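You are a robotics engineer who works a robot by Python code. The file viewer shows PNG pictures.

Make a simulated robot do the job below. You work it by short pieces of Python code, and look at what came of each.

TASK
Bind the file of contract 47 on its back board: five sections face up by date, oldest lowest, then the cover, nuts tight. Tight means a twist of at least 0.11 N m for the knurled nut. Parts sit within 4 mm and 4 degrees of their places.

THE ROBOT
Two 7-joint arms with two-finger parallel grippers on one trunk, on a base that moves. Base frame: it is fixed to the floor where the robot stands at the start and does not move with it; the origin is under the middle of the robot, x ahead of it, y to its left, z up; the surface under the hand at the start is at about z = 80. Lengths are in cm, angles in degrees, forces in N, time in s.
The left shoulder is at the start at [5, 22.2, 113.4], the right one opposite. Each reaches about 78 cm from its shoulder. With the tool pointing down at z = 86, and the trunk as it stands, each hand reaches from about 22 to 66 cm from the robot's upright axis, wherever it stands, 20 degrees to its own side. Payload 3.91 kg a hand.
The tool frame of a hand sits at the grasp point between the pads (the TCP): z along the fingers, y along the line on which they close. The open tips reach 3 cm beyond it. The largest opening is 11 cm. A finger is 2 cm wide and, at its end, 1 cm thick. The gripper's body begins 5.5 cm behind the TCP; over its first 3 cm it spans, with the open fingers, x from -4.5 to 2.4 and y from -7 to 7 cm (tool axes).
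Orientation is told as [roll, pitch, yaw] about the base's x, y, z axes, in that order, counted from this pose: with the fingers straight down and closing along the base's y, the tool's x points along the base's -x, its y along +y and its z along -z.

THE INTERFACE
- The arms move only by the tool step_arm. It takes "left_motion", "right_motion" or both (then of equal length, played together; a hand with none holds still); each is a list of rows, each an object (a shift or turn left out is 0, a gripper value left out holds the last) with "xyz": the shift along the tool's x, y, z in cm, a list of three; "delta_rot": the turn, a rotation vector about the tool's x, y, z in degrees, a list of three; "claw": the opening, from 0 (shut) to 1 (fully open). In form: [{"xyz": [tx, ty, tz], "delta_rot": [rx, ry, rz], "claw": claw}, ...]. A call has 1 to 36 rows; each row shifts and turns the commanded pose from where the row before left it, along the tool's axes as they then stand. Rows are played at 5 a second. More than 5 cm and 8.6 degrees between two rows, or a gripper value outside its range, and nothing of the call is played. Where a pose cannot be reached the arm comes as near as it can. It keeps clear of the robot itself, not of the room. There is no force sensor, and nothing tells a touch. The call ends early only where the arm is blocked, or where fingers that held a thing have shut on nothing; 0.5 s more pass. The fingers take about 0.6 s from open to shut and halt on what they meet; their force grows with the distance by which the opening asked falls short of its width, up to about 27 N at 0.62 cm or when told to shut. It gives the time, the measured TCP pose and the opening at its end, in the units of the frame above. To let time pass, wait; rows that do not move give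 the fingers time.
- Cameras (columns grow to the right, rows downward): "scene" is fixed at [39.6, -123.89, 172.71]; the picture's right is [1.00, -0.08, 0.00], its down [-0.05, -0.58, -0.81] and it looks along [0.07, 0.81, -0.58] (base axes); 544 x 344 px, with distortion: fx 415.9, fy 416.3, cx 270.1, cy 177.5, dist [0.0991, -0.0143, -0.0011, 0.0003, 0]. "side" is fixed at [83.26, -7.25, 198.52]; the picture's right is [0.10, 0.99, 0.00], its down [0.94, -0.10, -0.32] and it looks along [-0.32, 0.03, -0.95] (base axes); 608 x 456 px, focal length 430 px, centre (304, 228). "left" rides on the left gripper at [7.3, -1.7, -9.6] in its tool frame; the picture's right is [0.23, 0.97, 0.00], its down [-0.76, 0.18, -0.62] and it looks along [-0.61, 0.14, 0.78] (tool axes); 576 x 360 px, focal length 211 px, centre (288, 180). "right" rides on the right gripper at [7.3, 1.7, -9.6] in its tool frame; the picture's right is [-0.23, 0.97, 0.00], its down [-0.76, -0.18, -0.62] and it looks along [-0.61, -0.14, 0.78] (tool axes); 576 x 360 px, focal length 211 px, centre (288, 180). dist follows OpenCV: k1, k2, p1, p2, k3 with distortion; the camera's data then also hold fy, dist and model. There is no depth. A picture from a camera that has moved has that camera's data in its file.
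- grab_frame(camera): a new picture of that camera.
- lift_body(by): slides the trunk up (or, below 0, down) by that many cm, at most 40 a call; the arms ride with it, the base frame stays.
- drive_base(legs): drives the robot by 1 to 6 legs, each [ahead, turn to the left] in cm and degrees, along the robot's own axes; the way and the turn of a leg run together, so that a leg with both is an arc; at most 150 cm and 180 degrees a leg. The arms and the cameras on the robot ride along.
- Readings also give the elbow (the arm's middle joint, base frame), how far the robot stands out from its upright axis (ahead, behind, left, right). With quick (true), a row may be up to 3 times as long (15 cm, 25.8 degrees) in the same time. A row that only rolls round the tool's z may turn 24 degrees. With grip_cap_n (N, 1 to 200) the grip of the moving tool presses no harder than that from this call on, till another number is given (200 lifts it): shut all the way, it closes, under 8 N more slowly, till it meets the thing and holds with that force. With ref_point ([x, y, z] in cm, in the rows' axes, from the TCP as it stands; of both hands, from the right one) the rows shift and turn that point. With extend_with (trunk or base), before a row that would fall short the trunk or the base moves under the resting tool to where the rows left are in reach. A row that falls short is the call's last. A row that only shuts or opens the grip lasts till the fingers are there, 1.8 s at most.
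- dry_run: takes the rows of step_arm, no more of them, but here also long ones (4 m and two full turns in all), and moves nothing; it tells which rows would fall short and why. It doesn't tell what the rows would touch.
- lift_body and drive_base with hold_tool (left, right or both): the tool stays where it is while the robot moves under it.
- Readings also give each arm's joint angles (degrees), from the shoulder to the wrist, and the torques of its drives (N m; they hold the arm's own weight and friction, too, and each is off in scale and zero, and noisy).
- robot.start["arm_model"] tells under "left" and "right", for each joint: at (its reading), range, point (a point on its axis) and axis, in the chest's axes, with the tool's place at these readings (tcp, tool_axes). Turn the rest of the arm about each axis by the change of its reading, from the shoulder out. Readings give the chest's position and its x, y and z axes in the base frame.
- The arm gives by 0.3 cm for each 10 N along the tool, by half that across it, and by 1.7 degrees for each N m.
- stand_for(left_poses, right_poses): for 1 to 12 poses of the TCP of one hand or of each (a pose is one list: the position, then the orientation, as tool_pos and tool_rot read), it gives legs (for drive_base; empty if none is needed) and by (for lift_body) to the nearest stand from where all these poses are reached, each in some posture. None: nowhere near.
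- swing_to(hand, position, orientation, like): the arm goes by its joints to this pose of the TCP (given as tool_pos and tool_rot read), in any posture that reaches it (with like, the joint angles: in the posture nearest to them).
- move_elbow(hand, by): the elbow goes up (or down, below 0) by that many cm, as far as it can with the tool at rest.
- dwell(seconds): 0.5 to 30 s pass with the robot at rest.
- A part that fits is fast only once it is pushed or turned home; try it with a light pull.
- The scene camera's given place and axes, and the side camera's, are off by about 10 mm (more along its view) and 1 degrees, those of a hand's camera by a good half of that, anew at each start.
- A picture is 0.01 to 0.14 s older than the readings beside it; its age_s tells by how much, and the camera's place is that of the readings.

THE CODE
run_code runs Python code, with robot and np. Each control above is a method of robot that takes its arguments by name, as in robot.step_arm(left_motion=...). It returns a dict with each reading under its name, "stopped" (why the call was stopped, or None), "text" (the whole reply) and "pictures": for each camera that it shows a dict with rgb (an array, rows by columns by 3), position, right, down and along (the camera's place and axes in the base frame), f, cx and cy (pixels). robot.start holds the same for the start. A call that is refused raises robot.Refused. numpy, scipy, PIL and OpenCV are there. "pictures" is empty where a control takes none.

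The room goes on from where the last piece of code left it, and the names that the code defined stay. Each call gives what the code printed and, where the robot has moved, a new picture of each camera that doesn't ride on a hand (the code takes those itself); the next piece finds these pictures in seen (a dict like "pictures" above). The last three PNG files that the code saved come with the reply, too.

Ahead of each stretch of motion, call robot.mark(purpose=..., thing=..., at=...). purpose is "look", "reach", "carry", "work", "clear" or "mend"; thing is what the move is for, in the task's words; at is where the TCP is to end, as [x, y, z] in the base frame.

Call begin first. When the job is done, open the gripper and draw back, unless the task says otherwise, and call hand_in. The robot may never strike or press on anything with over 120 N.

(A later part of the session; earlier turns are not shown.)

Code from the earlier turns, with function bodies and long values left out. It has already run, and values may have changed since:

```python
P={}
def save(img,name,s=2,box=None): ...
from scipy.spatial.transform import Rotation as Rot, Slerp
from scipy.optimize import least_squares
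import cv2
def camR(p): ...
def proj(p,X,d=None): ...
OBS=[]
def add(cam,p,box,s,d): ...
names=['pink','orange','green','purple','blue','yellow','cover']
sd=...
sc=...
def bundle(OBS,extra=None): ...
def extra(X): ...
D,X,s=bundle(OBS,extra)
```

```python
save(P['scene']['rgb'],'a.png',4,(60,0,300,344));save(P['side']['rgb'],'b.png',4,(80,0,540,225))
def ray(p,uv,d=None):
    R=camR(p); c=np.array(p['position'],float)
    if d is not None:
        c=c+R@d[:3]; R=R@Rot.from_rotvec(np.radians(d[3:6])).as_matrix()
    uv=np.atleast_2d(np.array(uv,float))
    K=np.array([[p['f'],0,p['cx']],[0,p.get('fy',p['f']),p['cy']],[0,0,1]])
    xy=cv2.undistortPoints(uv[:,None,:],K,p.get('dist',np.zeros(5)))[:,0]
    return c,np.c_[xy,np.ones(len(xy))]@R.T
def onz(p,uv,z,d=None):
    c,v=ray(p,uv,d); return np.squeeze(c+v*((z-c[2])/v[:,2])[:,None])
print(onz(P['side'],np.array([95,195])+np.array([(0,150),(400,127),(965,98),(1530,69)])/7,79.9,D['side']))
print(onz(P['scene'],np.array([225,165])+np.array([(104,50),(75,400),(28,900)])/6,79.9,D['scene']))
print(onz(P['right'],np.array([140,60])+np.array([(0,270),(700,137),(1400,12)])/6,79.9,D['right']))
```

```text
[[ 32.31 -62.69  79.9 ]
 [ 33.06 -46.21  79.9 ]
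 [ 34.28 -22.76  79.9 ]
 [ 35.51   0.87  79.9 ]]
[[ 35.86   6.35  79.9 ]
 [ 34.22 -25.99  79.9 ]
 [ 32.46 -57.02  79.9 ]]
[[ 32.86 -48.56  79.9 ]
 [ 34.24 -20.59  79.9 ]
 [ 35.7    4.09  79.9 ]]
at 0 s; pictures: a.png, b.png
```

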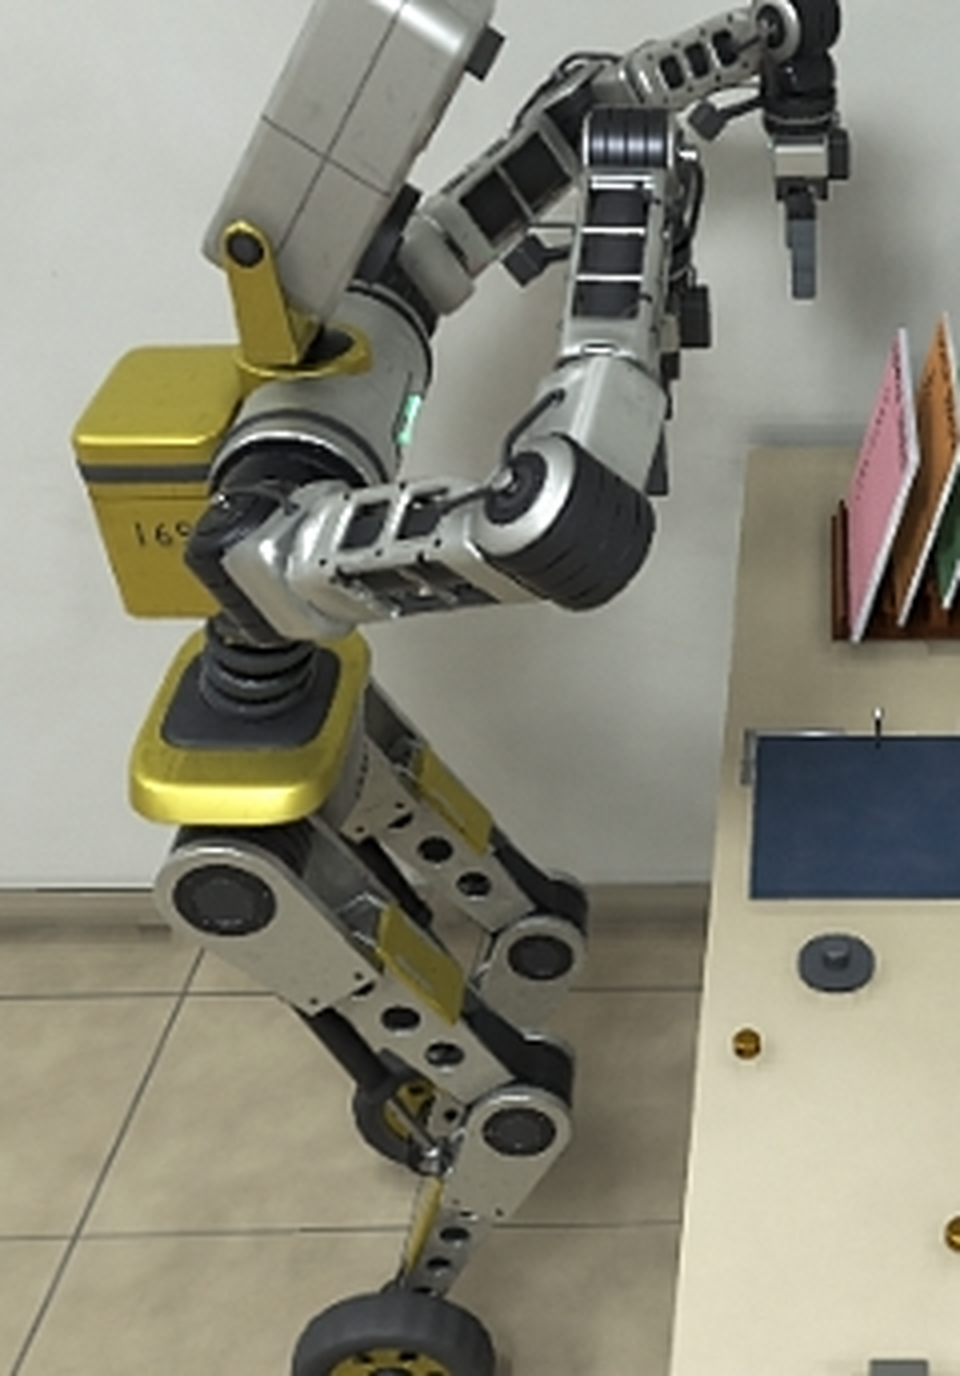

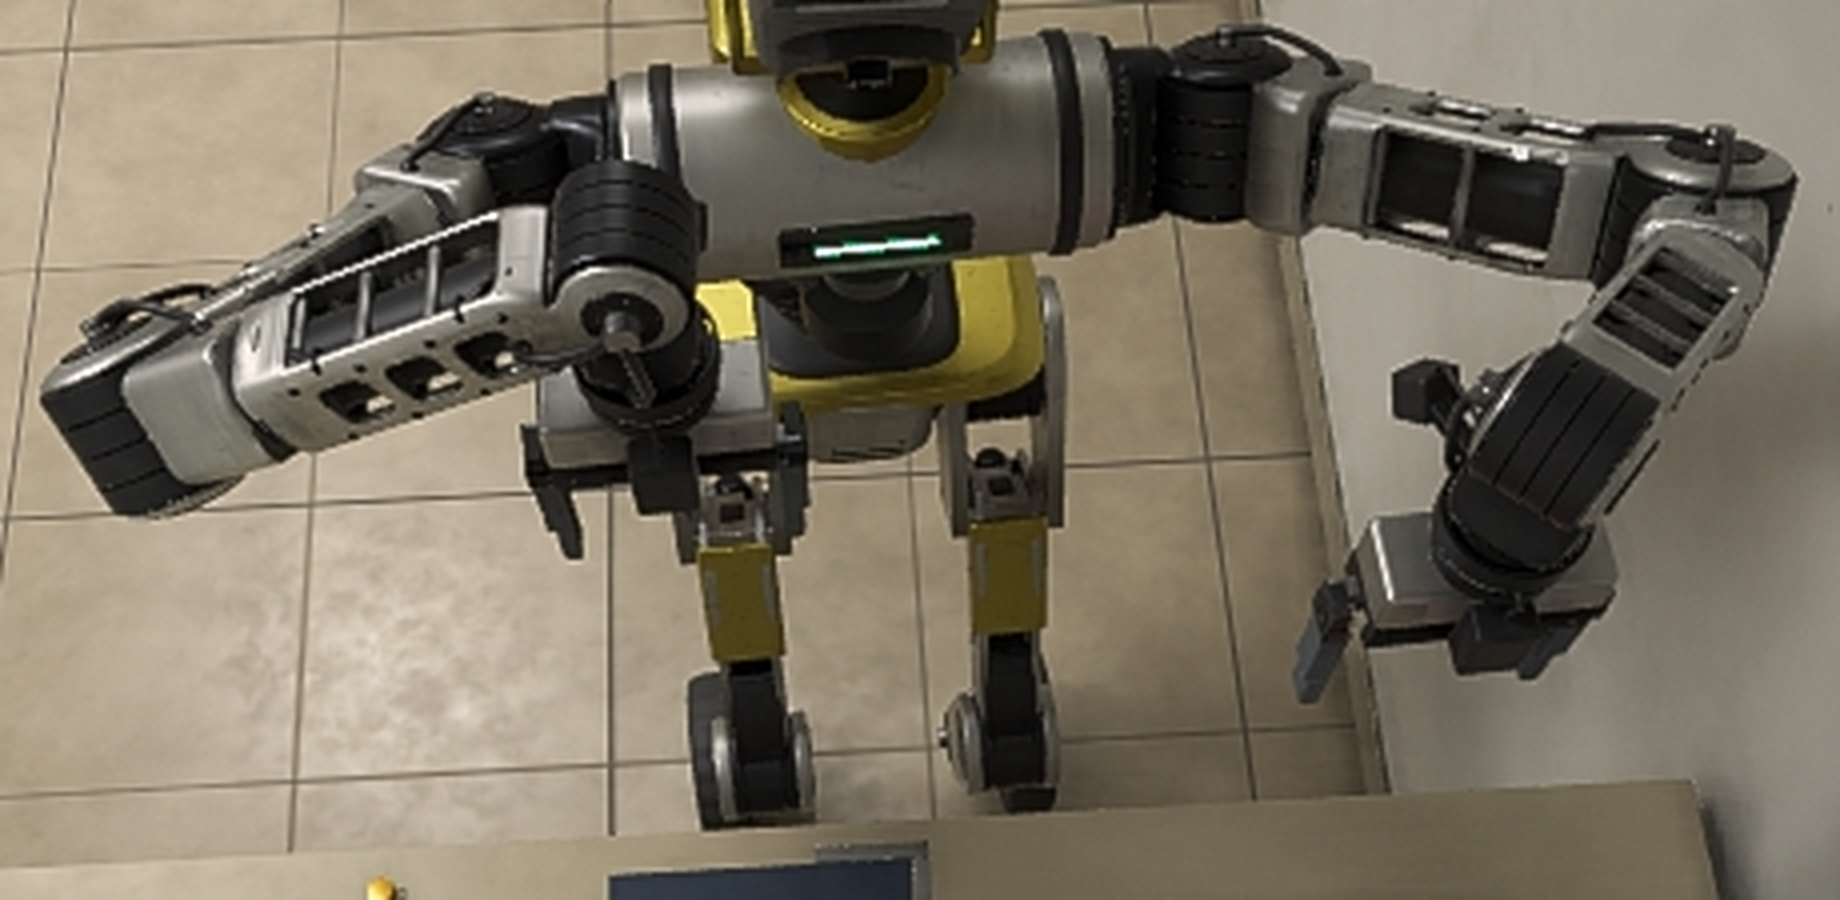

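```python
def tri(obs):
    A=np.zeros((3,3));b=np.zeros(3)
    for p,uv,d in obs:
        c,v=ray(p,uv,d);v=v[0]/np.linalg.norm(v[0]);M=np.eye(3)-np.outer(v,v);A+=M;b+=M@c
    return np.linalg.solve(A,b)
def t2(a,b): return tri([(P['scene'],np.array([60,0])+np.array(a)/4,D['scene']),(P['side'],np.array([80,0])+np.array(b)/4,D['side'])])
print('hip FL',t2((368,660),(1025,370)),'knee R',t2((520,1130),(705,760)),'knee L',t2((540,958),(945,742)),'thigh plate',t2((392,935),(700,550)),'cam',t2((708,122),(1422,392)),'led',t2((410,420),(876,247)))
# finger profile in tool frame from right camera
def T_of(pos,rot):
    T=np.eye(4);T[:3,:3]=Rot.from_euler('xyz',rot,degrees=True).as_matrix()@np.diag([-1,1,-1.]);T[:3,3]=pos;return T
def pr(T): return T[:3,3].copy(),Rot.from_matrix(T[:3,:3]@np.diag([-1,1,-1.])).as_euler('xyz',degrees=True)
def TT(r,h): return T_of(r[h+'_tool_pos'],r[h+'_tool_rot'])
def tf(T,X): return np.asarray(X)@T[:3,:3].T+T[:3,3]
inv=np.linalg.inv
AM=robot.start['arm_model']
def fk(h,q,pts=False):
    m=AM[h];T=np.eye(4);out=[];ax=[]
    for i in range(7):
        a=np.array(m['axis'][i]);a=a/np.linalg.norm(a);p=np.array(m['point'][i])
        out.append(T[:3,:3]@p+T[:3,3]);ax.append(T[:3,:3]@a)
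        R=cv2.Rodrigues(a*np.radians(q[i]-m['at'][i]))[0];S=np.eye(4);S[:3,:3]=R;S[:3,3]=p-R@p;T=T@S
    E=np.eye(4);E[:3,:3]=np.array(m['tool_axes']).T;E[:3,3]=m['tcp']
    return (T@E,np.array(out),np.array(ax)) if pts else T@E
for h in['left','right']:
    T=TT(robot.start,h);p=P[h];print(h,tf(inv(T),p['position']),(T[:3,:3].T@camR(p)).T)
T=TT(robot.start,'right')
for uv in [(727,250),(750,244),(756,250),(778,281),(806,281),(820,293),(875,382),(910,381),(415,314),(402,316),(388,330),(372,362),(355,368),(290,468),(870,395),(945,508)]:
    c,v=ray(P['right'],np.array(uv)/2);c=tf(inv(T),c);v=v[0]@T[:3,:3];print(uv,c+v*(1-c[0])/v[0],c+v*(2.4-c[0])/v[0])
save(P['right']['rgb'],'a.png',4,(90,100,500,300))
```

```text
hip FL [ 0.16 12.04 82.02] knee R [ 14.33 -17.85  47.2 ] knee L [14.4   5.16 46.92] thigh plate [  5.66 -15.22  70.55] cam [ 36.16  22.68 128.71] led [ 11.71  -0.66 112.84]
left [ 7.36 -1.77 -9.72] [[ 0.23  0.97 -0.  ]
 [-0.76  0.18 -0.62]
 [-0.61  0.14  0.78]]
right [ 7.38  1.46 -9.51] [[-0.23  0.97  0.  ]
 [-0.76 -0.18 -0.62]
 [-0.6  -0.14  0.78]]
(727, 250) [1.   4.77 2.92] [2.4  4.05 0.19]
(750, 244) [1.   5.49 2.99] [2.4  4.61 0.25]
(756, 250) [1.   5.52 2.53] [ 2.4   4.63 -0.11]
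(778, 281) [1.   5.46 0.59] [ 2.4   4.58 -1.63]
(806, 281) [1.   6.06 0.33] [ 2.4   5.05 -1.83]
(820, 293) [ 1.    6.13 -0.32] [ 2.4   5.1  -2.34]
(875, 382) [ 1.    5.73 -3.53] [ 2.4   4.8  -4.85]
(910, 381) [ 1.    6.27 -3.64] [ 2.4   5.22 -4.93]
(415, 314) [ 1.   -5.79  2.99] [ 2.4  -4.19  0.25]
(402, 316) [ 1.   -6.3   3.04] [ 2.4  -4.59  0.29]
(388, 330) [ 1.   -6.53  2.25] [ 2.4  -4.78 -0.33]
(372, 362) [ 1.   -6.38  0.48] [ 2.4  -4.66 -1.71]
(355, 368) [ 1.   -6.89  0.34] [ 2.4  -5.05 -1.83]
(290, 468) [ 1.   -6.89 -3.34] [ 2.4  -5.06 -4.7 ]
(870, 395) [ 1.    5.49 -3.83] [ 2.4   4.61 -5.08]
(945, 508) [ 1.    5.32 -6.12] [ 2.4   4.47 -6.86]
at 0 s; pictures: a.png
```

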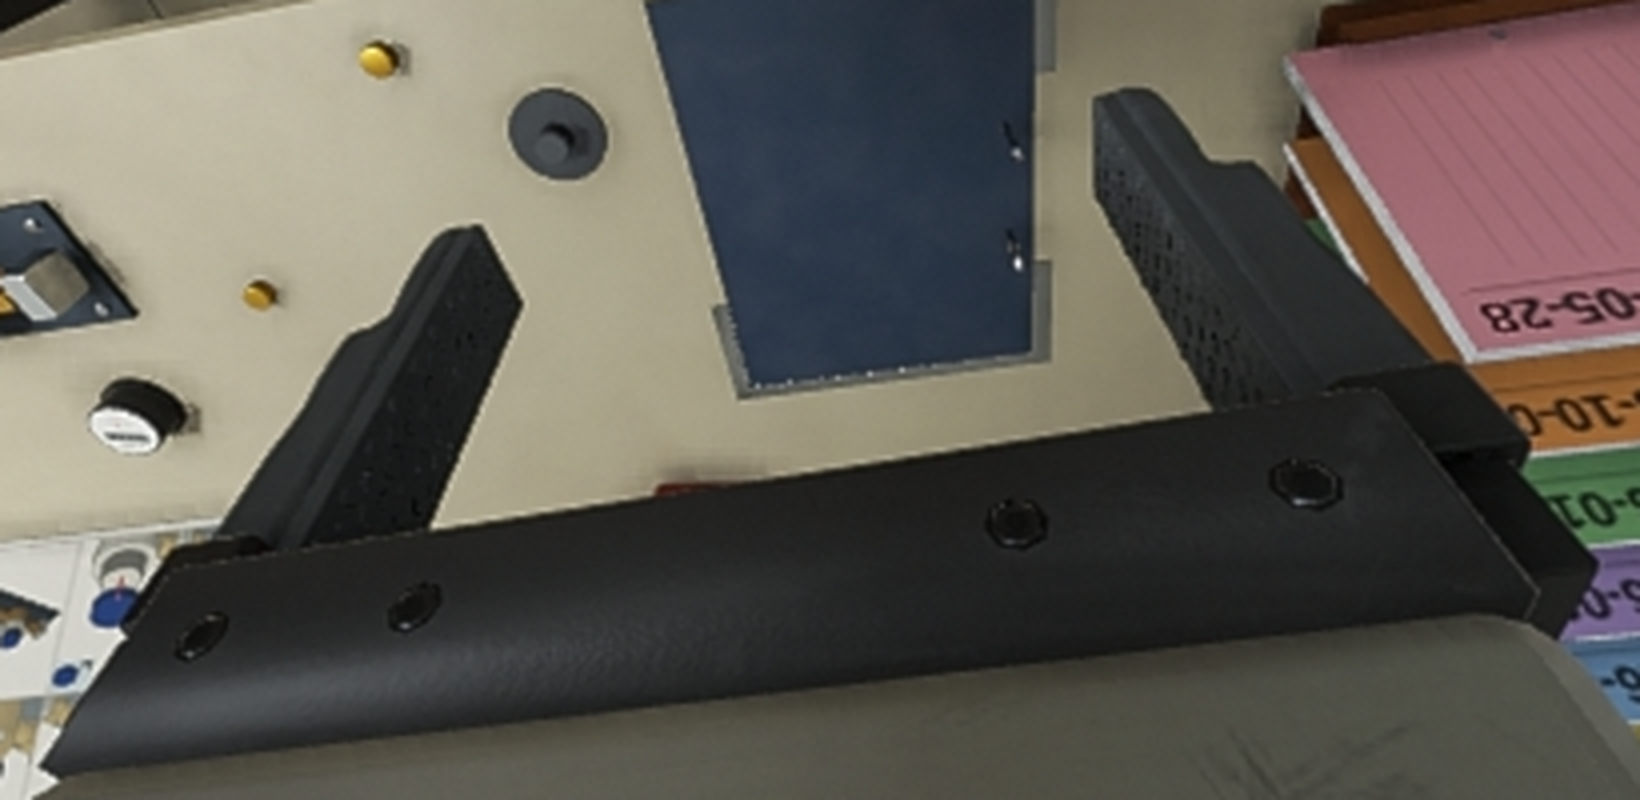

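```python
def Tr(x=0,y=0,z=0):
    T=np.eye(4);T[:3,3]=[x,y,z];return T
def Rr(ax,deg):
    T=np.eye(4);T[:3,:3]=Rot.from_euler(ax,deg,degrees=True).as_matrix();return T
def Rv(v):
    T=np.eye(4);T[:3,:3]=Rot.from_rotvec(np.radians(v)).as_matrix();return T
def rv(T): return np.degrees(Rot.from_matrix(T[:3,:3]).as_rotvec())
def row(A,B,claw=None):
    d=inv(A)@B;r={'xyz':[float(x) for x in d[:3,3]],'delta_rot':[float(x) for x in rv(d)]}
    if claw is not None:r['claw']=float(np.clip(claw,0,1))
    return r
def arc(L,th):
    t=np.radians(th);return (Tr(L*np.sin(t)/t,L*(1-np.cos(t))/t) if th else Tr(L))@Rr('z',th)
YAW=-2.8
def rackS(n):
    R=Rr('z',YAW)@Rr('y',-75)@Rr('z',90)
    c=(X[n+'TR']);W=22 if n=='cover' else 20.8
    return Tr(*c)@R@Tr(0,W,0),W
AL=15
def grip(W,d=3.4,e=6.4):
    G=np.eye(4);a=np.radians(AL);G[:3,:3]=np.array([[np.sin(a),-np.cos(a),0],[0,0,-1],[np.cos(a),np.sin(a),0]]).T;G[:3,3]=[d-3*np.cos(a),-W+e,0];return G
BS=Tr(*X['BNL'])@Rr('z',YAW)@Tr(.4,-.5,0)
for L,th in[(22,0),(16.5,15),(13.5,25),(12,30)]:
  B=arc(L,th)
  for n in['green','cover']:
    S,W=rackS(n);G=grip(W)
    way=[S@G@Tr(0,0,-9),S@G,S@Tr(0,-2.5,.5)@G,S@Tr(-31,-3,.5)@G,BS@Tr(0,0,7)@G,BS@Rr('x',-5)@Tr(0,0,.8)@G,BS@Rr('x',-5)@Tr(0,0,.8)@G@Tr(0,0,-6)]
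    A=TT(robot.start,'right');rows=[]
    for w in way:
        w=inv(B)@w;rows.append(row(A,w,.2));A=w
    try: print(L,th,n,robot.dry_run(right_motion=rows)['text'])
    except robot.Refused as e: print(e)
print([pr(w) for w in way])
```

```text
22 0 green right hand would fall short: row 5, 6, 7 (row 5: the arm would meet the robot's body; short by 4.8 cm and 21.0 degrees; no clear posture reaches the last pose from here; it does with the base -10.0 cm ahead and 0.0 to the left; it does with the tool turned by [0.0, 1.0, 15.0] degrees about the base axes; with extend_with the robot looks for a place from which the rows are in reach)
22 0 cover right hand would fall short: row 5, 6, 7 (row 5: the arm would meet the robot's body; short by 6.3 cm and 15.0 degrees; no clear posture reaches the last pose from here; it does with the base -10.0 cm ahead and 0.0 to the left; it does with the tool turned by [-2.0, 11.0, 10.0] degrees about the base axes; with extend_with the robot looks for a place from which the rows are in reach)
16.5 15 green right hand would fall short: row 4, 5, 6, 7 (row 4: joint 5 at its end (1 is at the shoulder); short by 7.2 cm and 0.0 degrees; another posture of the arm reaches the last pose; with extend_with the robot looks for a place from which the rows are in reach)
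16.5 15 cover right hand would fall short: row 5, 6, 7 (row 5: the arm would meet the robot's body; short by 5.2 cm and 13.0 degrees; another posture of the arm reaches the last pose; with extend_with the robot looks for a place from which the rows are in reach)
13.5 25 green right hand would fall short: row 4, 5, 6, 7 (row 4: joint 5 at its end (1 is at the shoulder); short by 17.6 cm and 0.0 degrees; another posture of the arm reaches the last pose; with extend_with the robot looks for a place from which the rows are in reach)
13.5 25 cover right hand would fall short: row 5, 6, 7 (row 5: the arm would meet the robot's body; short by 5.9 cm and 15.0 degrees; another posture of the arm reaches the last pose; with extend_with the robot looks for a place from which the rows are in reach)
12 30 green right hand would fall short: row 4, 5, 6, 7 (row 4: joint 5 at its end (1 is at the shoulder); short by 21.4 cm and 0.0 degrees; another posture of the arm reaches the last pose; with extend_with the robot looks for a place from which the rows are in reach)
12 30 cover right hand would fall short: row 5, 6, 7 (row 5: joint 5 at its end (1 is at the shoulder); short by 42.1 cm and 103.0 degrees; another posture of the arm reaches the last pose; with extend_with the robot looks for a place from which the rows are in reach)
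[(array([ 78.98,   1.92, 110.71]), array([ -45.99,   68.91, -136.81])), (array([ 78.8 ,  10.63, 108.46]), array([ -45.99,   68.91, -136.81])), (array([ 78.96,  10.63, 111.01]), array([ -45.99,   68.91, -136.81])), (array([ 77.58, -20.34, 111.49]), array([ -45.99,   68.91, -136.81])), (array([ 38.68, -17.28,  87.17]), array([-90. ,   0. , 102.2])), (array([ 38.68, -17.15,  82.33]), array([-88.7 ,   4.83, 102.25])), (array([ 32.82, -18.41,  82.46]), array([-88.7 ,   4.83, 102.25]))]
at 0 s; pictures: scene, side
```

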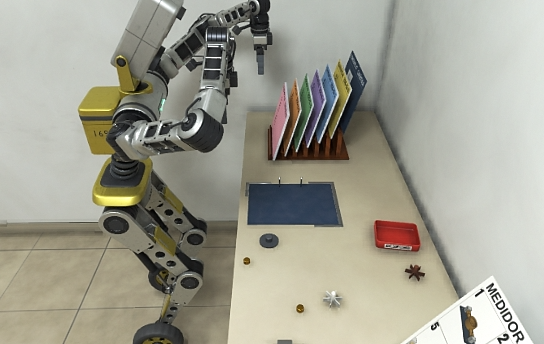

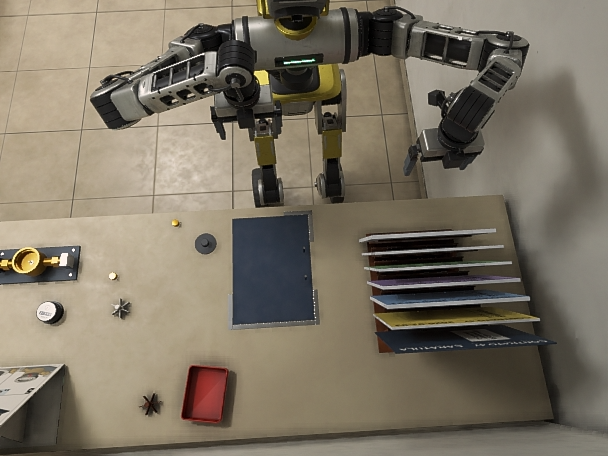

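```python
def ik(h,T,q0,elb=None,lim=True,it=60,w_e=0.02):
    q=np.array(q0,float);rg=np.array(AM[h]['range'])
    for k in range(it):
        F,p,a=fk(h,q,True)
        e=np.r_[T[:3,3]-F[:3,3],20*Rot.from_matrix(T[:3,:3]@F[:3,:3].T).as_rotvec()]
        J=np.r_[np.cross(a,F[:3,3]-p).T,20*a.T]
        Ji=J.T@inv(J@J.T+.3*np.eye(6));dq=Ji@e
        if elb is not None:
            Je=np.zeros((3,7));Je[:,:3]=np.cross(a[:3],p[3]-p[:3]).T
            nn=np.linalg.svd(J)[2][-1];g=Je@nn
            dq=dq+nn*np.clip(.5*g@(elb-p[3])/(g@g+1),-.1,.1)
        m=np.abs(dq).max()
        if m>.3:dq*=.3/m
        q+=np.degrees(dq)
        if lim:q=np.clip(q,rg[:,0],rg[:,1])
        if m<1e-4:break
    return q,np.linalg.norm(e),p
def elbow_at(h,T,psi):
    s=np.array(AM[h]['point'][1]);w=T[:3,3]-19*T[:3,2];d=np.linalg.norm(w-s);n=(w-s)/d
    l1,l2=29.85,28.87;a=(l1*l1-l2*l2+d*d)/(2*d);r=np.sqrt(max(l1*l1-a*a,1))
    o=np.array([0,-1. if h=='right' else 1.,0]);e1=o-n*(o@n);e1/=np.linalg.norm(e1);e2=np.cross(e1,n)*(1 if h=='right' else -1)
    return s+a*n+r*(np.cos(np.radians(psi))*e1+np.sin(np.radians(psi))*e2),d
def flip(q):
    q=q.copy();q[4]+=180;q[5]*=-1;q[6]+=180;return wrap(q)
def wrap(q): return (q+180)%360-180
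np.set_printoptions(precision=0)
for L,th in[(13.5,25)]:
  B=arc(L,th)@Tr(0,0,113.35)
  for n in['pink','cover']:
    S,W=rackS(n);G=grip(W)
    way=[S@G,S@Tr(-31,-3,.5)@G]+([BS@Tr(0,0,7)@G,BS@Rr('x',-5)@Tr(0,0,.8)@G@Tr(0,0,-6),T_of([37,-39,83],[0,0,0]),T_of([51,-56,83],[0,0,0]),T_of([53,-4,87],[0,0,0])] if n=='cover' else [])
    for i,w in enumerate(way):
        T=inv(B)@w
        for psi in[-60,-30,0,30]:
            e,d=elbow_at('right',T,psi)
            q,err,p=ik('right',T,[40,40,-30,80,0,60,0],e,lim=False,it=200);q=wrap(q)
            if q[5]>0:q=flip(q)
            print(n,i,psi,round(d),q,flip(q)[4:],round(err,2),tf(B,p[3]))
np.set_printoptions(precision=2)
```

```text
pink 0 -60 30 [  4.  28. -11. 126.  78. -57. 156.] [-102.   57.  -24.] 0.0 [ 36. -26.  87.]
pink 0 -30 30 [ 18.  53. -35. 126.  88. -30. 161.] [-92.  30. -19.] 0.0 [ 43. -33.  96.]
pink 0 0 30 [ 64.  66. -90. 126. 129.  -4. 132.] [-51.   4. -48.] 0.0 [ 50. -34. 107.]
pink 0 30 30 [ 110.   53. -145.  126.  -90.  -25.    4.] [  90.   25. -176.] 0.0 [ 53. -28. 118.]
pink 1 -60 34 [-47.  43.  55. 117. 135. -83. 119.] [-45.  83. -61.] 0.0 [ 23. -41.  98.]
pink 1 -30 34 [ 100.  124. -116.  117.  156.  -69.   97.] [-24.  69. -83.] 0.0 [ 24. -45. 110.]
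pink 1 0 34 [  51.  118.  -90.  117. -177.  -64.   69.] [   3.   64. -111.] 0.0 [ 30. -44. 121.]
pink 1 30 34 [   3.  124.  -64.  117. -151.  -71.   42.] [  29.   71. -138.] 0.0 [ 38. -38. 129.]
cover 0 -60 53 [ 61.  29. -18.  60. 100. -76. 137.] [-80.  76. -43.] 0.0 [ 54. -18. 102.]
cover 0 -30 53 [ 71.  41. -50.  60. 128. -63. 131.] [-52.  63. -49.] 0.0 [ 55. -22. 107.]
cover 0 0 53 [ 90.  46. -90.  60. 162. -54. 116.] [-18.  54. -64.] 0.0 [ 55. -24. 113.]
cover 0 30 53 [ 109.   41. -130.   60. -161.  -54.   97.] [ 19.  54. -83.] 0.0 [ 55. -22. 120.]
cover 1 -60 56 [  62.   56.   -4.   41.  110. -110.  124.] [-70. 110. -56.] 0.0 [ 52. -31. 107.]
cover 1 -30 56 [  70.   65.  -39.   41.  137. -101.  117.] [-43. 101. -63.] 0.0 [ 50. -34. 110.]
cover 1 0 56 [ 95.  70. -90.  41. 164. -96. 108.] [-16.  96. -72.] 0.0 [ 49. -35. 114.]
cover 1 30 56 [ 119.   65. -141.   41. -169.  -95.   98.] [ 11.  95. -82.] 0.0 [ 50. -34. 119.]
cover 2 -60 28 [ -82.   29.   -9.  131. -128.  -59.   50.] [  52.   59. -130.] 0.0 [ 10. -39. 108.]
cover 2 -30 28 [ -70.   55.  -30.  131. -111.  -83.   36.] [  69.   83. -144.] 0.0 [ 22. -44. 105.]
cover 2 0 28 [ -19.   69.  -90.  131. -101. -110.   28.] [  79.  110. -152.] 0.0 [ 35. -41. 102.]
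cover 2 30 28 [  32.   55. -150.  131.  -91. -138.   25.] [  89.  138. -155.] 0.0 [ 44. -33.  97.]
cover 3 -60 34 [ -80.   26.  -15.  117. -136.  -68.   52.] [  44.   68. -128.] 0.0 [  9. -38. 107.]
cover 3 -30 34 [ -65.   48.  -41.  117. -117.  -89.   37.] [  63.   89. -143.] 0.0 [ 20. -42. 103.]
cover 3 0 34 [ -26.   59.  -90.  117. -104. -114.   27.] [  76.  114. -153.] 0.0 [ 31. -41.  98.]
cover 3 30 34 [  14.   48. -139.  117.  -92. -139.   23.] [  88.  139. -157.] 0.0 [ 39. -33.  93.]
cover 4 -60 28 [-112.   36.   64.  130.   78.  -50.   12.] [-102.   50. -168.] 0.0 [ 15. -42. 121.]
cover 4 -30 28 [-145.   46.   73.  130.   84.  -22.   19.] [ -96.   22. -161.] 0.0 [ 26. -41. 129.]
cover 4 0 28 [ 175.   50.   90.  130.  -82.   -5. -163.] [98.  5. 17.] 0.0 [ 39. -36. 131.]
cover 4 30 28 [ 135.   46.  107.  130.  -82.  -33. -151.] [98. 33. 29.] 0.0 [ 49. -30. 126.]
cover 5 -60 49 [-78.  58.  66.  76.  88. -75. -20.] [-92.  75. 160.] 0.0 [ 26. -45. 110.]
cover 5 -30 49 [-114.   65.   73.   76.  113.  -56.  -23.] [-67.  56. 157.] 0.0 [ 29. -45. 117.]
cover 5 0 49 [-158.   67.   90.   76.  147.  -42.  -39.] [-33.  42. 141.] 0.0 [ 36. -42. 122.]
cover 5 30 49 [ 157.   65.  107.   76. -168.  -39.  -67.] [ 12.  39. 113.] 0.0 [ 43. -38. 123.]
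cover 6 -60 29 [  16.   27.  -13.  128.   41. -131.   61.] [-139.  131. -119.] 0.0 [ 41. -23.  88.]
cover 6 -30 29 [  30.   51.  -37.  128.   63. -109.   80.] [-117.  109. -100.] 0.0 [ 47. -31.  97.]
cover 6 0 29 [ 75.  64. -90. 128.  77. -84.  90.] [-103.   84.  -90.] 0.0 [ 51. -33. 110.]
cover 6 30 29 [ 121.   51. -143.  128.   88.  -57.   94.] [-92.  57. -86.] 0.0 [ 52. -28. 122.]
at 0 s; pictures: none, as the robot has not moved
```

```python
rg=np.array(AM['right']['range'])
def okrange(T,q0):
    out=[]
    for psi in range(-70,31,10):
        e,d=elbow_at('right',T,psi);q,err,p=ik('right',T,q0,e,lim=False,it=80);q=wrap(q)
        if q[5]<0:q=flip(q)
        q0=q;out.append((min((q-rg[:,0]).min(),(rg[:,1]-q).min()),psi))
    m=max(out);return round(m[0]),m[1],round(d,1)
for L,th in[(16.2,10),(14.2,15),(12.5,20),(11,25),(9.5,30)]:
  for dz in[-5,0,5,9]:
    B=arc(L,th)@Tr(0,0,113.35+dz);S,W=rackS('cover');G=grip(W);G2=grip(20.8)
    out=[okrange(inv(B)@w,[-70,30,-20,120,50,70,-130]) for w in[BS@Tr(0,0,6)@G2,BS@Rr('x',-3)@Tr(0,0,1.2)@G2@Tr(0,0,-5)]]
    w=inv(arc(L,th)@Tr(0,0,dz))@BS@Rr('x',-3)@Tr(0,0,1.2)@G2@Tr(0,0,-5)
    t=robot.dry_run(right_motion=[row(TT(robot.start,'right'),w,.2)])['text']
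    print(L,th,dz,round(elbow_at('right',inv(B)@S@G,0)[1],1),out,'NOCLEAR' if 'no clear' in t else 'ok')
```

```text
16.2 10 -5 55.8 [(2, -30, np.float64(22.7)), (12, -10, np.float64(27.7))] ok
16.2 10 0 55.6 [(12, -20, np.float64(27.6)), (19, -20, np.float64(32.4))] ok
16.2 10 5 55.8 [(23, -20, np.float64(32.5)), (26, -20, np.float64(37.2))] ok
16.2 10 9 56.3 [(28, -20, np.float64(36.5)), (31, -20, np.float64(41.1))] ok
14.2 15 -5 55.8 [(2, -20, np.float64(22.7)), (12, -10, np.float64(27.7))] ok
14.2 15 0 55.6 [(12, -20, np.float64(27.6)), (19, -10, np.float64(32.4))] ok
14.2 15 5 55.8 [(24, -20, np.float64(32.5)), (26, -20, np.float64(37.2))] ok
14.2 15 9 56.3 [(29, -20, np.float64(36.5)), (30, -20, np.float64(41.1))] ok
12.5 20 -5 55.6 [(2, -20, np.float64(22.8)), (13, -10, np.float64(27.8))] ok
12.5 20 0 55.4 [(12, -20, np.float64(27.7)), (18, -10, np.float64(32.5))] ok
12.5 20 5 55.6 [(24, -20, np.float64(32.6)), (25, -20, np.float64(37.3))] ok
12.5 20 9 56.2 [(30, -20, np.float64(36.6)), (25, -20, np.float64(41.2))] ok
11 25 -5 55.4 [(2, -20, np.float64(23.0)), (13, -10, np.float64(28.0))] ok
11 25 0 55.2 [(13, -20, np.float64(27.9)), (16, -20, np.float64(32.7))] ok
11 25 5 55.4 [(24, -20, np.float64(32.8)), (22, -20, np.float64(37.5))] ok
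11 25 9 55.9 [(26, -20, np.float64(36.7)), (21, -30, np.float64(41.3))] ok
9.5 30 -5 55.3 [(3, -10, np.float64(23.3)), (8, -10, np.float64(28.3))] ok
9.5 30 0 55.1 [(12, -10, np.float64(28.1)), (15, -20, np.float64(32.9))] ok
9.5 30 5 55.3 [(21, -20, np.float64(33.0)), (17, -20, np.float64(37.7))] ok
9.5 30 9 55.8 [(21, -20, np.float64(36.9)), (20, -30, np.float64(41.5))] ok
at 0 s; pictures: scene, side
```

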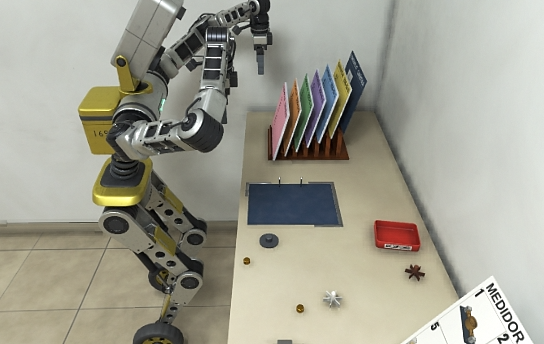

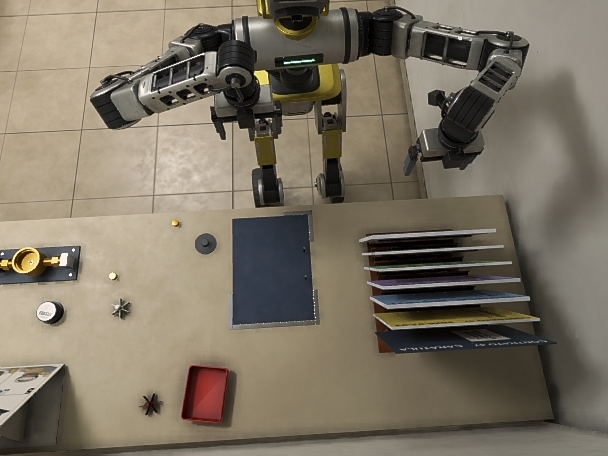

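```python
LOG=[];PICS={}
def snap(tag,cams=('left','right')):
    for c in cams:
        r=robot.grab_frame(camera=c);p=r['pictures'][c];p['r']={k:v for k,v in r.items() if k!='pictures'};PICS[tag,c]=p
def brief(r,hs=('left','right')):
    print('t',r['time'],'stopped',r['stopped'],r['robot x, y, heading'],r['chest position'])
    for h in hs: print(h,r[h+'_tool_pos'],r[h+'_tool_rot'],r[h+'_opening'],r[h+'_joint angles'],r[h+'_joint torques'],r[h+'_elbow'])
robot.mark(purpose='reach',thing='oldest section of contract 47',at=[61,3,102])
r=robot.lift_body(by=7);brief(r)
CMD={h:TT(r,h) for h in['left','right']};CL={'left':1.,'right':1.}
def interp(A,B,s):
    T=A@Rv(rv(inv(A)@B)*s);T[:3,3]=A[:3,3]*(1-s)+B[:3,3]*s;return T
def seg(A,B,v=4.5,w=8,n=None):
    n=n or max(1,int(np.ceil(max(np.linalg.norm(A[:3,3]-B[:3,3])/v,np.linalg.norm(rv(inv(A)@B))/w))))
    return [interp(A,B,(i+1)/n) for i in range(n)]
def rows_of(h,poses,claw=None):
    A=CMD[h];rows=[]
    if claw is not None and np.isscalar(claw): claw=np.linspace(CL[h],claw,len(poses)+1)[1:]
    for i,B in enumerate(poses):
        rows.append(row(A,B,None if claw is None else claw[i]));A=B
    return rows
def play(right=None,left=None,rc=None,lc=None,dry=False,**kw):
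    global r
    a={}
    if right is not None:a['right_motion']=rows_of('right',right,rc)
    if left is not None:a['left_motion']=rows_of('left',left,lc)
    if dry: return robot.dry_run(**a)['text']
    r=robot.step_arm(**a,**kw);LOG.append(r)
    for h,ps in(('right',right),('left',left)):
        if ps is None: continue
        CMD[h]=ps[-1];CL[h]=a[h+'_motion'][-1].get('claw',CL[h])
        e=TT(r,h)[:3,3]-CMD[h][:3,3];er=rv(TT(r,h)@inv(CMD[h]))
        brief(r,[h]);print('  err',e,er)
        if r['stopped'] or np.linalg.norm(e)>1: print(r['text']);CMD[h]=TT(r,h);raise RuntimeError('short')
    return r
# where would the dates fall in the right camera after the first bit of the turn?
Tn=T_of([33,-16,123],[8,0,-25])
CT={h:np.eye(4) for h in['left','right']}
for h,sg in(('left',-1),('right',1)):
    CT[h][:3,:3]=TT(robot.start,h)[:3,:3].T@camR(P[h]);CT[h][:3,3]=[7.3,1.7*sg,-9.6]
def vcam(h,T):
    C=T@CT[h];return dict(position=C[:3,3],right=C[:3,0],down=C[:3,1],along=C[:3,2],f=211.3,cx=288,cy=180)
for Tn in[T_of([33,-16,123],[8,0,-25]),T_of([33,-16,123],[0,0,-20]),T_of([35,-16,120],[40,0,-50])]:
    print(proj(vcam('right',Tn),[X['blueTR']+[0,2,-1],X['yellowTR']+[0,2,-1],X['yellowTR']+[0,9,-1]]))
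snap('lift');save(PICS['lift','left']['rgb'],'a.png');save(PICS['lift','right']['rgb'],'b.png')
```

```text
t 1.4 stopped None [0.17, -0.09, -0.1] [0.02, -0.03, 120.31]
left [44.1, 25.58, 124.87] [-0.1, 0.0, 0.1] 10.99 [118.5, 46.1, -86.4, 85.4, -70.7, 115.1, -135.6] [11.72, -3.01, 5.06, -2.14, 0.07, 0.09, -0.04] [24.39, 42.31, 131.09]
right [31.68, -12.94, 126.15] [0.1, -0.1, -0.1] 11.0 [115.7, 35.9, -68.9, 108.1, 124.2, -115.1, 84.2] [8.94, -1.53, 4.84, -2.94, 0.13, -0.09, -0.12] [27.53, -38.11, 131.85]
[[546.47 163.14]
 [557.53 186.21]
 [605.9  162.82]]
[[572.22 201.38]
 [580.06 227.55]
 [640.41 211.35]]
[[436.31  27.03]
 [453.3   40.09]
 [470.89   0.15]]
at 1 s; pictures: scene, side, a.png, b.png
```

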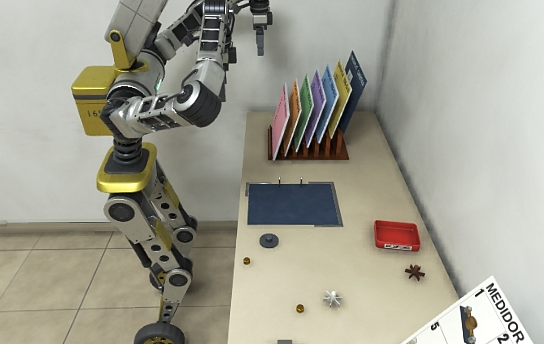

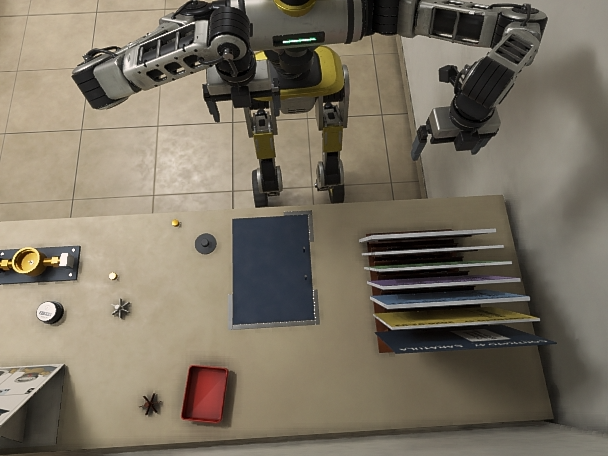

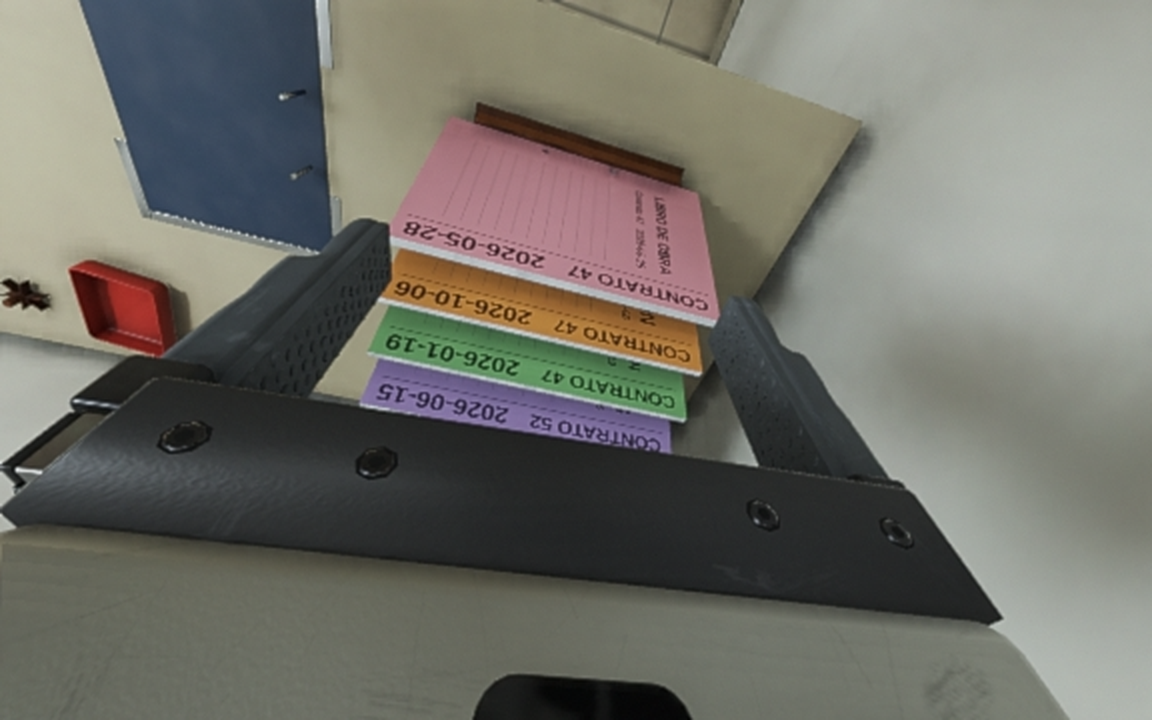

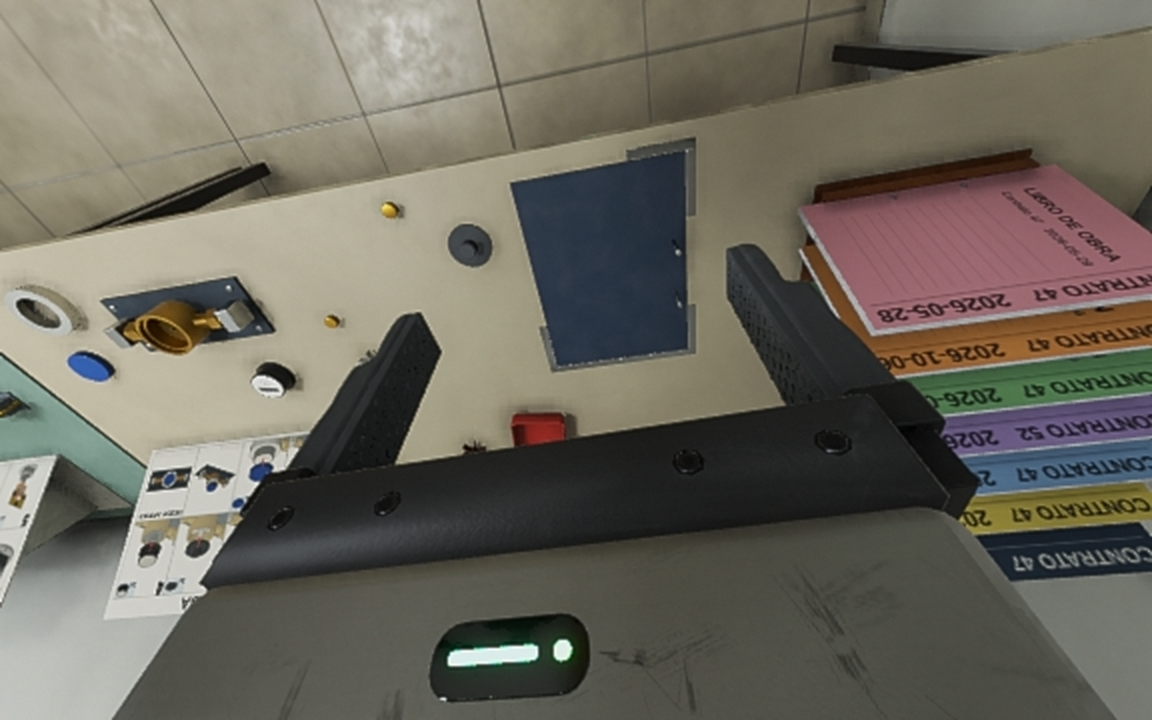

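```python
G2=grip(20.8)
for legs in([(13,20)],[(4,20),(9.5,0)],[(5,30),(9,-10)],[(16,12)]):
    B=np.eye(4)
    for l in legs:B=B@arc(*l)
    o=[]
    for back in[0,3,6,9]:
      for dy in [0,2,4]:
        w=inv(B)@Tr(0,dy,0)@BS@Rr('x',-3)@Tr(0,0,1.2)@G2@Tr(0,0,-back)
        t=robot.dry_run(right_motion=[row(CMD['right'],w,.2)])['text'];o.append('X' if 'no clear' in t else 't' if 'trunk' in t else 'ok')
    print(legs,B[:2,3],o,elbow_at('right',inv(B@Tr(0,0,120.3))@rackS('cover')[0]@grip(22),0)[1])
B=arc(4,20)@arc(9.5,0)
S,W=rackS('green');Tw=S@G2;Tw[:3,3]=[56,-5,114]
print(proj(vcam('right',Tw),[X['blueTR']+[0,2,-1],X['yellowTR']+[0,2,-1],X['yellowTR']+[0,12,-1]]))
Tc=inv(B@Tr(0,0,120.3))@Tw
for psi in[-60,-40,-20]:
    print(ik('right',Tc,[30,40,-30,110,-80,50,-30],elbow_at('right',Tc,psi)[0])[:2])
TL=T_of([38,-.5,93.5],[0,0,72]);print((TL@CT['left'])[:3,3],proj(vcam('left',TL),[X[k] for k in['p1t','p2t','p1b','p2b','BFL','BNL']]))
print(pr(inv(B)@TL),play(left=seg(CMD['left'],inv(B)@TL),dry=True))
Tc=inv(B@Tr(0,0,120.3))@TL
for psi in[-60,-40,-20,0]:
    print(ik('left',Tc,r['left_joint angles'],elbow_at('left',Tc,psi)[0])[:2])
```

```text
[(13, 20)] [12.74  2.25] ['ok', 'ok', 'ok', 'ok', 'ok', 'ok', 'ok', 'ok', 'X', 'ok', 'ok', 'X'] 55.364991054443436
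[(4, 20), (9.5, 0)] [12.85  3.94] ['ok', 'ok', 'ok', 'ok', 'ok', 'ok', 'ok', 'ok', 'ok', 'ok', 'ok', 'ok'] 55.00306345767806
[(5, 30), (9, -10)] [12.92  5.08] ['ok', 'ok', 'ok', 'ok', 'ok', 'ok', 'ok', 'ok', 'ok', 'ok', 'ok', 'ok'] 54.78652212764052
[(16, 12)] [15.88  1.67] ['ok', 'X', 'X', 'ok', 'X', 'X', 'ok', 'X', 'X', 'ok', 'X', 'X'] 55.40374631940399
[[419.81  25.53]
 [471.68 -25.06]
 [419.93 -39.78]]
(array([ 10.35,  40.17,  21.07, 121.02, -69.46,  83.11, -22.59]), np.float64(3.97634571645584e-07))
(array([  1.98,  56.39,  17.01, 121.01, -57.91,  67.28, -30.66]), np.float64(3.3115067359707136e-07))
(array([ -9.81,  72.81,  17.41, 121.01, -41.98,  53.72, -43.67]), np.float64(3.386171519448533e-07))
[ 37.36  -7.97 103.1 ] [[149.56  94.69]
 [ 58.16  97.82]
 [171.65  81.83]
 [ 94.38  84.49]
 [  3.61 105.13]
 [281.88  95.59]]
(array([ 22.12, -12.78,  93.5 ]), array([ 0.,  0., 52.])) every row is in reach
(array([  22.35,  -21.83,  -64.53,  103.37, -164.  ,  115.  ,  -51.79]), np.float64(7.845653756530342))
(array([  37.09,  -15.9 ,  -72.72,  102.76, -142.36,  115.  ,  -34.51]), np.float64(3.9476528472749206))
(array([  49.86,  -12.8 ,  -80.44,  102.62, -127.24,  113.49,  -24.03]), np.float64(8.212930976742011e-07))
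(array([  65.5 ,  -11.51,  -90.  ,  102.62, -112.58,   99.76,  -15.82]), np.float64(7.84141121314748e-07))
at 1 s; pictures: scene, side
```

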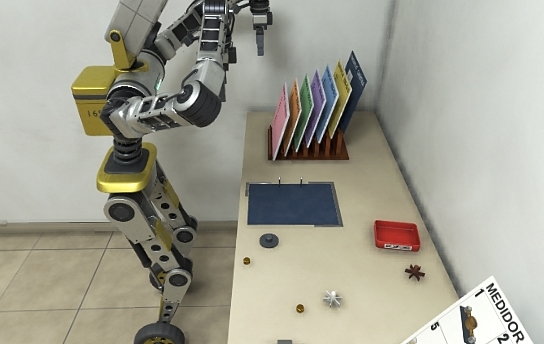

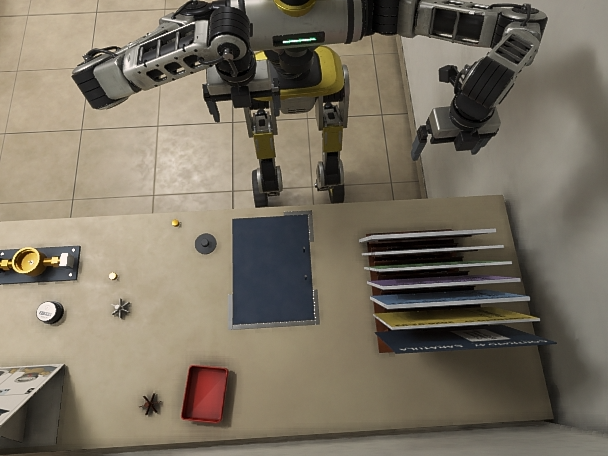

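```python
Tw=T_of([56,-6,115],[0,77,-102])
print(proj(vcam('right',Tw),[X['blueTR']+[0,2,-1],X['yellowTR']+[0,2,-1],X['yellowTR']+[0,12,-1]]))
Tc=inv(B@Tr(0,0,120.3))@Tw
q=ik('right',Tc,[30,40,-30,110,-80,50,-30],elbow_at('right',Tc,-45)[0])[0];print(q)
uv=proj(vcam('right',Tw),[X['yellowTR']+[0,12,-1]])
q0=np.array(r['right_joint angles'])
for s in np.linspace(0,1,6):
    F,p,a=fk('right',q0+(q-q0)*s,True);print(F[:3,3]+[0,0,120.3],p[3]+[0,0,120.3])
if uv[1]>8:
    pos,rot=pr(inv(B)@Tw)
    r=robot.swing_to(hand='right',position=pos.tolist(),orientation=rot.tolist(),like=q.tolist());brief(r)
    CMD['right']=TT(r,'right')
    snap('swing',['right']);save(PICS['swing','right']['rgb'],'a.png')
```

```text
[[366.76  73.85]
 [400.61  47.13]
 [363.98  27.56]]
[ -5.75  50.8   28.36 129.86 -69.85  62.35 -33.37]
[ 31.68 -12.86 126.12] [ 27.39 -38.16 131.88]
[ 44.31  -6.19 128.65] [ 29.08 -39.72 122.19]
[ 51.23 -13.01 137.77] [ 26.7  -41.34 113.02]
[ 46.15 -22.62 141.18] [ 20.95 -42.95 105.97]
[ 38.94 -22.17 133.46] [ 13.14 -44.49 102.2 ]
[ 37.15 -24.1  115.  ] [  4.93 -45.89 102.15]
t 7.0 stopped None [0.17, -0.09, -0.1] [-0.0, -0.03, 120.35]
left [44.15, 25.61, 124.87] [-0.1, 0.0, 0.1] 10.99 [118.6, 46.0, -86.4, 85.4, -70.7, 115.1, -135.6] [11.24, -2.44, 4.79, -1.46, 0.03, 0.01, 0.08] [24.42, 42.56, 131.23]
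right [37.3, -24.1, 115.01] [-0.8, 77.0, -122.8] 11.0 [-37.9, 72.4, 43.8, 129.8, -46.6, 39.5, -51.2] [3.59, 5.94, 5.21, 1.04, 0.41, -0.52, -0.12] [1.29, -51.14, 113.42]
at 7 s; pictures: scene, side, a.png
```

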